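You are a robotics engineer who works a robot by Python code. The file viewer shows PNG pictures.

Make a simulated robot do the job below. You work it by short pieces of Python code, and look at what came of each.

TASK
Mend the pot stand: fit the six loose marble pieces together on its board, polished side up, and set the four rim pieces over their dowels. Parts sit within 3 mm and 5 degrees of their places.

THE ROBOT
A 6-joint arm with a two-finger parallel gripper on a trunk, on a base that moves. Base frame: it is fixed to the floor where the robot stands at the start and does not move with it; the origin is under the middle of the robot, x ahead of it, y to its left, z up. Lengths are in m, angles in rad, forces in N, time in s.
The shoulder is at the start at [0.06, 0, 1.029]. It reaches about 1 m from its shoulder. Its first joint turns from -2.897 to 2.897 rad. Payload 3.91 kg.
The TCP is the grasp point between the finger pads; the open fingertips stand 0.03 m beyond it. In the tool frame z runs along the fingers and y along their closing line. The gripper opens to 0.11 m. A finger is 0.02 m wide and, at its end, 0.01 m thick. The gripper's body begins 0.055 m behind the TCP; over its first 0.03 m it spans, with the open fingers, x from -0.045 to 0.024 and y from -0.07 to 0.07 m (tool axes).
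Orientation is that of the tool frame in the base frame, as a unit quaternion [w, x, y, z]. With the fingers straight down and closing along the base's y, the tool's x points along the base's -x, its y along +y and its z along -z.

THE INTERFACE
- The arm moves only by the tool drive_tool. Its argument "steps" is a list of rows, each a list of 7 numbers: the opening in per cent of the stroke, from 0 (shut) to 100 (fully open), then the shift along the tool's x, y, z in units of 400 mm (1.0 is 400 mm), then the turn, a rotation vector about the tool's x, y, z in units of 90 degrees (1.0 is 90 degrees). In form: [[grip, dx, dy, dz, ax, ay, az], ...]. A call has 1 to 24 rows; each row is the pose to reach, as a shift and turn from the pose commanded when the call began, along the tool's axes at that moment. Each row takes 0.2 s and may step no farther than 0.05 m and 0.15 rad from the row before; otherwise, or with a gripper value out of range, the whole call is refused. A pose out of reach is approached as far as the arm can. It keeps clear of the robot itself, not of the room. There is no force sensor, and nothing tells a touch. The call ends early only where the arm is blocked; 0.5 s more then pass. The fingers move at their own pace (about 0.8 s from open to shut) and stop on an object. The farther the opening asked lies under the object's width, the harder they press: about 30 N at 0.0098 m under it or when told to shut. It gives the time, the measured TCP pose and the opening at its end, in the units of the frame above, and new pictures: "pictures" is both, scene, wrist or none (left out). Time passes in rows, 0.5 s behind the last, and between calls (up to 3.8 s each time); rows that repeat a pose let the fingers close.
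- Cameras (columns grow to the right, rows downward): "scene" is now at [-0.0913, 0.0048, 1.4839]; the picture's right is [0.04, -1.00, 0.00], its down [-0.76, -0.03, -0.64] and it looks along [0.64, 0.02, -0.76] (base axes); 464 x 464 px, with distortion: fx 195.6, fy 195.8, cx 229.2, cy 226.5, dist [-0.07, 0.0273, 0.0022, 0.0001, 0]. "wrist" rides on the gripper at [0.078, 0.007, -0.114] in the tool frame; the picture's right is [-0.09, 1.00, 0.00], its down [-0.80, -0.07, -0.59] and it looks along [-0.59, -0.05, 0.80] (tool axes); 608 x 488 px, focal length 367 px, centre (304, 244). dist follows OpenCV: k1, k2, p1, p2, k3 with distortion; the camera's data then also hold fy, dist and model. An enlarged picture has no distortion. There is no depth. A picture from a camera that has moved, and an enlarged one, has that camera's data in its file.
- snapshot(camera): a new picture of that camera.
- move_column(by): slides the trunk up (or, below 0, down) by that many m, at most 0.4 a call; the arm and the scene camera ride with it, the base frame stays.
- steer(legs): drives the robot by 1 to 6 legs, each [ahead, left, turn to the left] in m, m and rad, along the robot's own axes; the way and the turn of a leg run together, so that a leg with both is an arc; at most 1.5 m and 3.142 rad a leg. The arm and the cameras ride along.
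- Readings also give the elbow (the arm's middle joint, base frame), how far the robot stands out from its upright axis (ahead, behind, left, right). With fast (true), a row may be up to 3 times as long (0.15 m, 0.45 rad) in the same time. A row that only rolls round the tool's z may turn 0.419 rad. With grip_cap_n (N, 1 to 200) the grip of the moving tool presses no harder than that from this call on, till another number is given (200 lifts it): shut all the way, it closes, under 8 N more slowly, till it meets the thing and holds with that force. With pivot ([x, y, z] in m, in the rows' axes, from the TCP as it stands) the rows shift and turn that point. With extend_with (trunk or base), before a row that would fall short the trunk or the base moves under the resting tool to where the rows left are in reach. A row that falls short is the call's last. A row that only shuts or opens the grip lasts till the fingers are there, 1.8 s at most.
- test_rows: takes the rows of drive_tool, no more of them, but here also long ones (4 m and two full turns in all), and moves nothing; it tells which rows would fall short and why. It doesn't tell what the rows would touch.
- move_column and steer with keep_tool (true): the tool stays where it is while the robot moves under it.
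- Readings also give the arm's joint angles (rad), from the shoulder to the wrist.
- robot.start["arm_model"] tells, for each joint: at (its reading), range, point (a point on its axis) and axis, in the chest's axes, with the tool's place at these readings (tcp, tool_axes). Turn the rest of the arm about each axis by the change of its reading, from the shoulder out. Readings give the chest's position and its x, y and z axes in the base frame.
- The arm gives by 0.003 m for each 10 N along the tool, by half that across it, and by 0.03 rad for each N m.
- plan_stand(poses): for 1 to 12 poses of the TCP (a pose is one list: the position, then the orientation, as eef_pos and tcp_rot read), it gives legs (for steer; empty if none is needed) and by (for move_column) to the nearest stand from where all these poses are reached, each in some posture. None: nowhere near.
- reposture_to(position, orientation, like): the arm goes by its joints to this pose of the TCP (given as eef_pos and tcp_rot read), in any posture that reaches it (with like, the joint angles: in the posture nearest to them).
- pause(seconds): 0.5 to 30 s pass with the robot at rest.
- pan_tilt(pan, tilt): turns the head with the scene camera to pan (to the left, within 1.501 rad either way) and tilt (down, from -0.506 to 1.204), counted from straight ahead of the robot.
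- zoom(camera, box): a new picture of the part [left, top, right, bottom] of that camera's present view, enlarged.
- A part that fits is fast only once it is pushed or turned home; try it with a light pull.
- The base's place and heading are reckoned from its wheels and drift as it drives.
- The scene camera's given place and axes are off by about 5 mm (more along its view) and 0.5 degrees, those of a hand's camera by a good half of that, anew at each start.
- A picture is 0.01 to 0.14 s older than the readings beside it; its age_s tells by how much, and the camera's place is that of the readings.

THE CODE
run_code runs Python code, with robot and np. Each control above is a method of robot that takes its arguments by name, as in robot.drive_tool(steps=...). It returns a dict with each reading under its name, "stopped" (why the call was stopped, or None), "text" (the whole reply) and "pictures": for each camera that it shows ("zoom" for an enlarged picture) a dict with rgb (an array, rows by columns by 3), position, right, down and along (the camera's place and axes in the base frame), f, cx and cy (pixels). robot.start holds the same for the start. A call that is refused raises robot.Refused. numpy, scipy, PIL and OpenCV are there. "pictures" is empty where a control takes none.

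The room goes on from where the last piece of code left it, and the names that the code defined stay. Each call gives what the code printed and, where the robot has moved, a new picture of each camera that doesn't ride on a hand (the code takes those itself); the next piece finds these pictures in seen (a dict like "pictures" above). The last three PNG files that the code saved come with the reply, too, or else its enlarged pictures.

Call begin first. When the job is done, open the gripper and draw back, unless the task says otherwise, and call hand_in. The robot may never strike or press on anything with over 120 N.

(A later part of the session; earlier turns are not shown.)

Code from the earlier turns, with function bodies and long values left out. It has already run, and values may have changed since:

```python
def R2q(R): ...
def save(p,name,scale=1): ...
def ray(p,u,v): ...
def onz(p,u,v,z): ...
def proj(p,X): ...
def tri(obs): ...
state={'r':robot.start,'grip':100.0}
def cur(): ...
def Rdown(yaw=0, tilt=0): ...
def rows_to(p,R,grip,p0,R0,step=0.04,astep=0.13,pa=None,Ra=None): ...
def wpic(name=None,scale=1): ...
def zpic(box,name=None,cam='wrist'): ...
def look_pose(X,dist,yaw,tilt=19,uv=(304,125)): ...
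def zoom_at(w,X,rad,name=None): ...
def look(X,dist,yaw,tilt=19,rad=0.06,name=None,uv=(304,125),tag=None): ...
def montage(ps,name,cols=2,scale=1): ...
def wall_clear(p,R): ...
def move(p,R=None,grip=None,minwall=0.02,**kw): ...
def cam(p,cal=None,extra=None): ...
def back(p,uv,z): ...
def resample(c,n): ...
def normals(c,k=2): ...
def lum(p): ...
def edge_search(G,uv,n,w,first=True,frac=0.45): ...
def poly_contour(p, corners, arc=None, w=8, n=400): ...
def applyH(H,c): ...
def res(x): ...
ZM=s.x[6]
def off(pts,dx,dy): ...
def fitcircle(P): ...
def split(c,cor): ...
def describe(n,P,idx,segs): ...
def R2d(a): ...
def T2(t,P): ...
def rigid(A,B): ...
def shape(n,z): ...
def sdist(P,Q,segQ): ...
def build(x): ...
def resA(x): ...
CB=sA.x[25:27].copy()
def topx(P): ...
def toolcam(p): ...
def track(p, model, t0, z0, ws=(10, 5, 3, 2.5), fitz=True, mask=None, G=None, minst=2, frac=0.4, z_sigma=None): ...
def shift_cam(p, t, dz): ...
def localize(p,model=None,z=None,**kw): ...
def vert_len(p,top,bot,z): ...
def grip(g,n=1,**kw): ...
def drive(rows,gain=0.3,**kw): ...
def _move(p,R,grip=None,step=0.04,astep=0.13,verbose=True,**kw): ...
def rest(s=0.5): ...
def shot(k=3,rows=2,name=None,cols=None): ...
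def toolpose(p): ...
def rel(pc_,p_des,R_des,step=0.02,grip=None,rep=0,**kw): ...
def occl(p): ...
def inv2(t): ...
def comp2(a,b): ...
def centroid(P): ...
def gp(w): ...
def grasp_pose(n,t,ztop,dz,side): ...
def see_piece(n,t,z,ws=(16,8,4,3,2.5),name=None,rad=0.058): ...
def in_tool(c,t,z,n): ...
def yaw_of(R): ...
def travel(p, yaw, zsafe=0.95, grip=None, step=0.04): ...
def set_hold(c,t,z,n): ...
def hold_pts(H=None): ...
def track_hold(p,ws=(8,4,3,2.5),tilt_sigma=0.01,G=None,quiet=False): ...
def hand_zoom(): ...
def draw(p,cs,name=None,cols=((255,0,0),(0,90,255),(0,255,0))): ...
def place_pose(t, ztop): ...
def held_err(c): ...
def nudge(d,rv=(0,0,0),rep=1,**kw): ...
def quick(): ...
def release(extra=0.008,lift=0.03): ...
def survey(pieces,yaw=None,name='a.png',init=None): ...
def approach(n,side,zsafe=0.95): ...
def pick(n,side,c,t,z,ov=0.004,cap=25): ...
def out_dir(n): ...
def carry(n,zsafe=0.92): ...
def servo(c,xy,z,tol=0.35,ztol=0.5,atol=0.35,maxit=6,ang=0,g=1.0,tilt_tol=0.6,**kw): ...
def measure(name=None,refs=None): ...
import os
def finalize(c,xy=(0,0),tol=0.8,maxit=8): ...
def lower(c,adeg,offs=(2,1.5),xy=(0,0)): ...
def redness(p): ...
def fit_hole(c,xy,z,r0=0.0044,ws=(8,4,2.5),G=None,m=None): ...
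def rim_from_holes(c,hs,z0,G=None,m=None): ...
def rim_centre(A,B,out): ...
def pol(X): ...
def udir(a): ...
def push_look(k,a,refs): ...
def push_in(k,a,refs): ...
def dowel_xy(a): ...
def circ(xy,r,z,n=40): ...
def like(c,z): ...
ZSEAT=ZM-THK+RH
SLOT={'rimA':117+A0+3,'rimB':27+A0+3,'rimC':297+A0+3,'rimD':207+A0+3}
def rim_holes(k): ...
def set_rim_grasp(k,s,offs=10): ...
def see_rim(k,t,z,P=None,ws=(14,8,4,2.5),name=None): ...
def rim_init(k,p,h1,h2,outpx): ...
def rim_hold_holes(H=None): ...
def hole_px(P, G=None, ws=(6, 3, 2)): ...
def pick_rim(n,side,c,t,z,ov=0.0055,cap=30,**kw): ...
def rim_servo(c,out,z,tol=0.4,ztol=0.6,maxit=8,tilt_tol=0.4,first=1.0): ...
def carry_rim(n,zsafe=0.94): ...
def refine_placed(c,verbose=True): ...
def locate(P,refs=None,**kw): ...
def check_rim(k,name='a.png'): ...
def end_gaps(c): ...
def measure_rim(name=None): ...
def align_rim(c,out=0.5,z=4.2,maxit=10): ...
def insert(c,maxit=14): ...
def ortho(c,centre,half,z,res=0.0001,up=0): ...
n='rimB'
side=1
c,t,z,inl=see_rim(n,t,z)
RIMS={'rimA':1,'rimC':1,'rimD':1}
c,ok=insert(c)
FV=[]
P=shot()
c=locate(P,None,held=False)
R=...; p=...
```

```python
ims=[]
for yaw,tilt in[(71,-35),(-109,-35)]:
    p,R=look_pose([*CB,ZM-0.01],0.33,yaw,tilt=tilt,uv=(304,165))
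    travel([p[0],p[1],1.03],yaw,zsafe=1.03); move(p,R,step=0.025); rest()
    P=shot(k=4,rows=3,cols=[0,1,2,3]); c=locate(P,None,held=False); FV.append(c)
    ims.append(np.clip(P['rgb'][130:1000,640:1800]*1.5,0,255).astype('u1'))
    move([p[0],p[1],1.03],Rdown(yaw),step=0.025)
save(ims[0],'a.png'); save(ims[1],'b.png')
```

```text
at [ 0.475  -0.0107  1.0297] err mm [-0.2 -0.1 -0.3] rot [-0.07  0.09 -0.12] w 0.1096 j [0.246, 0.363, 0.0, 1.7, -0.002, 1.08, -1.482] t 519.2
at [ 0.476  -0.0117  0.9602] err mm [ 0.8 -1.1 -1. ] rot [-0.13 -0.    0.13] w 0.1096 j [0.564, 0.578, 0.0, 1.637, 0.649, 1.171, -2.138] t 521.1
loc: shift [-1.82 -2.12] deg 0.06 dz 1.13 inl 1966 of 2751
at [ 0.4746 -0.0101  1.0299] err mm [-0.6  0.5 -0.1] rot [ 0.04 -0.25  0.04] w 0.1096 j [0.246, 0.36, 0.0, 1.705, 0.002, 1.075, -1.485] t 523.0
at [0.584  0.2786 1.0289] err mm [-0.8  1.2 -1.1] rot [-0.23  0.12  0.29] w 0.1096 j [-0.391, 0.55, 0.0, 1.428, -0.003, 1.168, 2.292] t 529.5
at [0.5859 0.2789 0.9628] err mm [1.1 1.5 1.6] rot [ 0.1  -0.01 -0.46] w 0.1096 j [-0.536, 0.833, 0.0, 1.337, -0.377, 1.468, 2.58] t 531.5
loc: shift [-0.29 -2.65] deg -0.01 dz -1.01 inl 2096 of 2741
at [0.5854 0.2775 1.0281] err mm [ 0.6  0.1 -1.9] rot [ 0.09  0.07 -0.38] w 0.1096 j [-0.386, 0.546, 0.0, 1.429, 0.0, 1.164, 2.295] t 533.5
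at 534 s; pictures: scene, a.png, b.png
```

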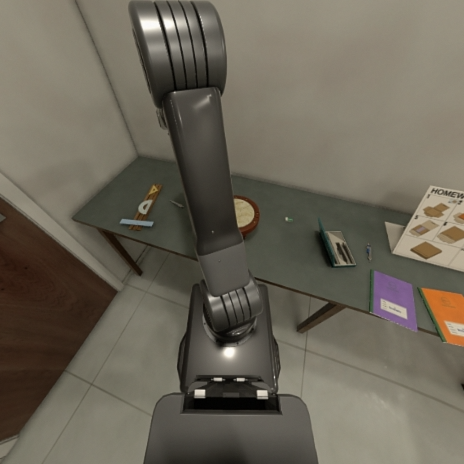

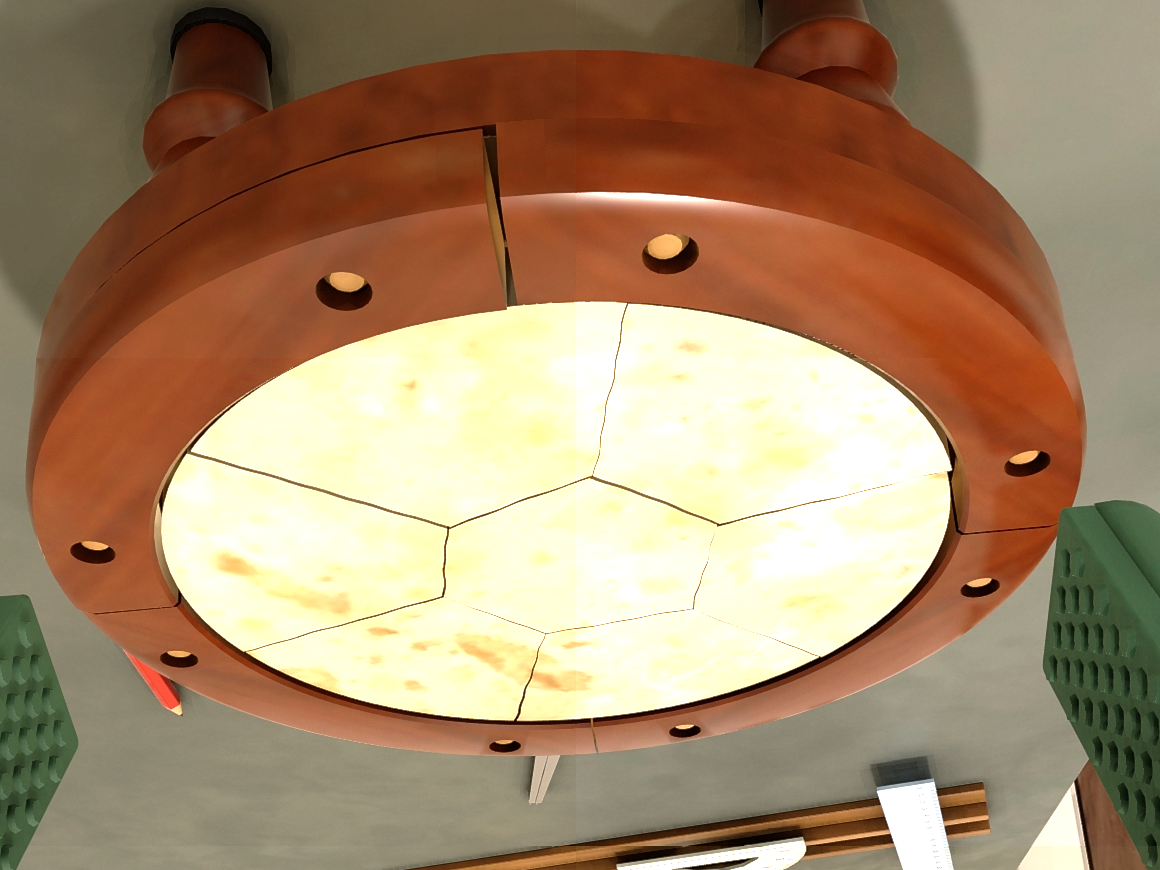

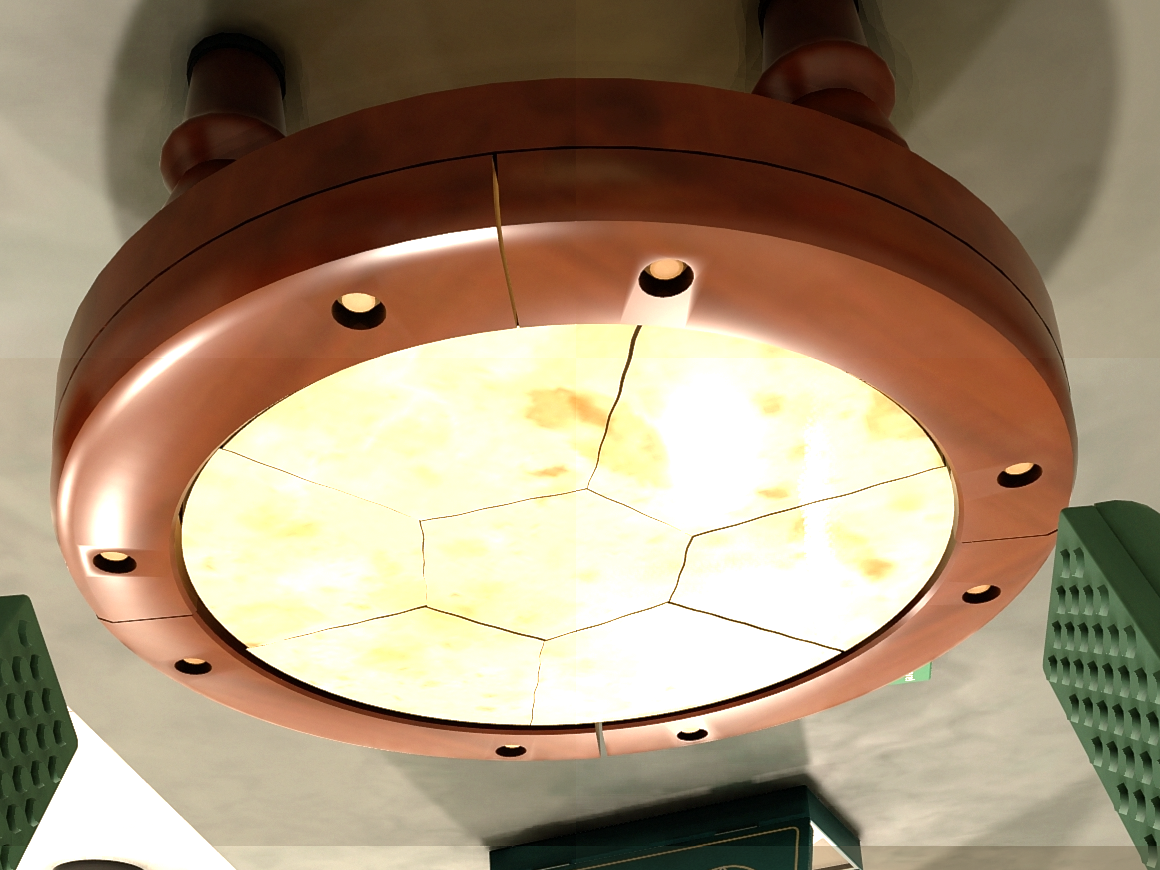

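```python
Gs=[redness(c) for c in FV]; ms=[occl(c) for c in FV]
for k in SLOT:
    Hh=[]
    for h in rim_holes(k):
        obs=[]
        for c,G,m in zip(FV,Gs,ms):
            try:
                x,inl=fit_hole(c,h,ZSEAT+0.0005,G=G,m=m,ws=(6,4,2.5))
                if inl>0.5 and abs(x[2]-0.0044)<0.0003: obs.append((c,*proj(c,np.r_[x[:2],ZSEAT+0.0005])[0]))
            except Exception as e: pass
        if len(obs)>=2:
            X,rs=tri(obs); Hh.append(X); print(k,len(obs),'off mm',((X[:2]-h)*1000).round(2),'top over marble',round((X[2]-ZM)*1000,2),'res',(np.array(rs)*1000).round(2))
        else: print(k,'too few',len(obs))
    if len(Hh)==2: print('   turn deg',np.degrees(rigid(rim_holes(k),np.array(Hh)[:,:2])[2]).round(2))
save(FV[0],'a.png',0.2)
```

```text
rimA 3 off mm [-0.2   0.37] top over marble 2.04 res [0.17 0.17 0.16]
rimA 2 off mm [-0.38  0.15] top over marble 1.98 res [0.04 0.04]
   turn deg 0.07
rimB 3 off mm [-0.08  0.06] top over marble 2.03 res [0.07 0.05 0.02]
rimB 3 off mm [-0.2   0.48] top over marble 2.03 res [0.13 0.13 0.12]
   turn deg -0.05
rimC 3 off mm [ 0.2  -0.22] top over marble 2.02 res [0.13 0.11 0.13]
rimC 3 off mm [ 0.53 -0.03] top over marble 2.01 res [0.02 0.09 0.07]
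   turn deg 0.01
rimD 3 off mm [-0.96  0.13] top over marble 1.98 res [0.03 0.04 0.07]
rimD 3 off mm [-1.26 -0.44] top over marble 1.99 res [0.17 0.17 0.19]
   turn deg -0.31
at 534 s; pictures: a.png
```

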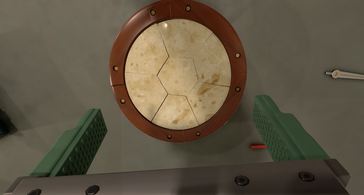

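```python
travel([0.25,0.52,1.08],0,zsafe=1.08,grip=100)
rest(2)
z=zpic([110,150,390,300],'a.png','scene')
z=zpic([205,185,270,245],'b.png','scene')
print(state['r']['text'])
```

```text
at [0.2516 0.5171 1.0807] err mm [ 1.6 -2.9  0.7] rot [ 0.11 -0.34  0.  ] w 0.1096 j [-1.356, 0.272, 0.0, 1.653, -0.005, 1.211, 1.356] t 538.5
clock: 541.0
eef_pos: [0.2515, 0.5171, 1.0807]
tcp_rot: [0.003, 0.0, 1.0, 0.001]
gripper_width: 0.1096
joint angles: [-1.356, 0.272, 0.0, 1.653, -0.005, 1.211, 1.356]
elbow: [0.1203, 0.2191, 1.4555]
trunk travel left (down, up): [-0.444, 0.096]
robot x, y, heading: [0.04, 0.1498, 0.004]
stands out: [0.28, 0.28, 0.437, 0.28]
chest position: [0.0431, 0.1516, 1.0294]
chest axes: [[1.0, 0.0013, 0.0002], [-0.0013, 1.0, -0.001], [-0.0002, 0.001, 1.0]]
head pan, tilt: [0.002, 0.901]
at 541 s; pictures: scene, a.png, b.png
```

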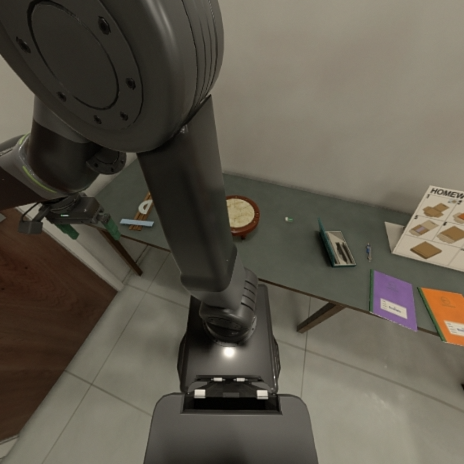

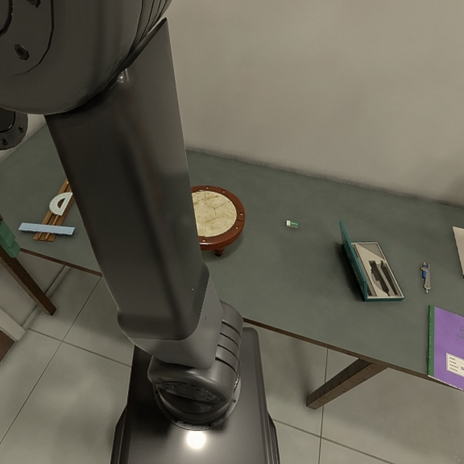

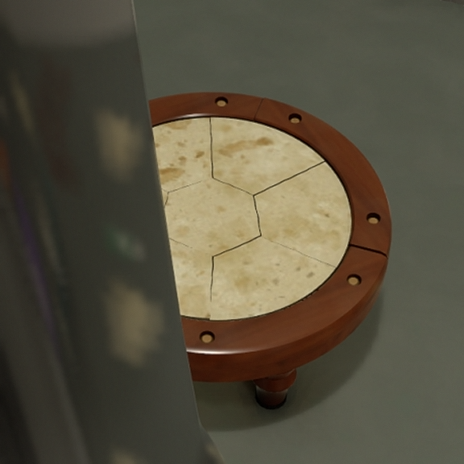

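Request:
hand_in()

```text
Handed in.
```

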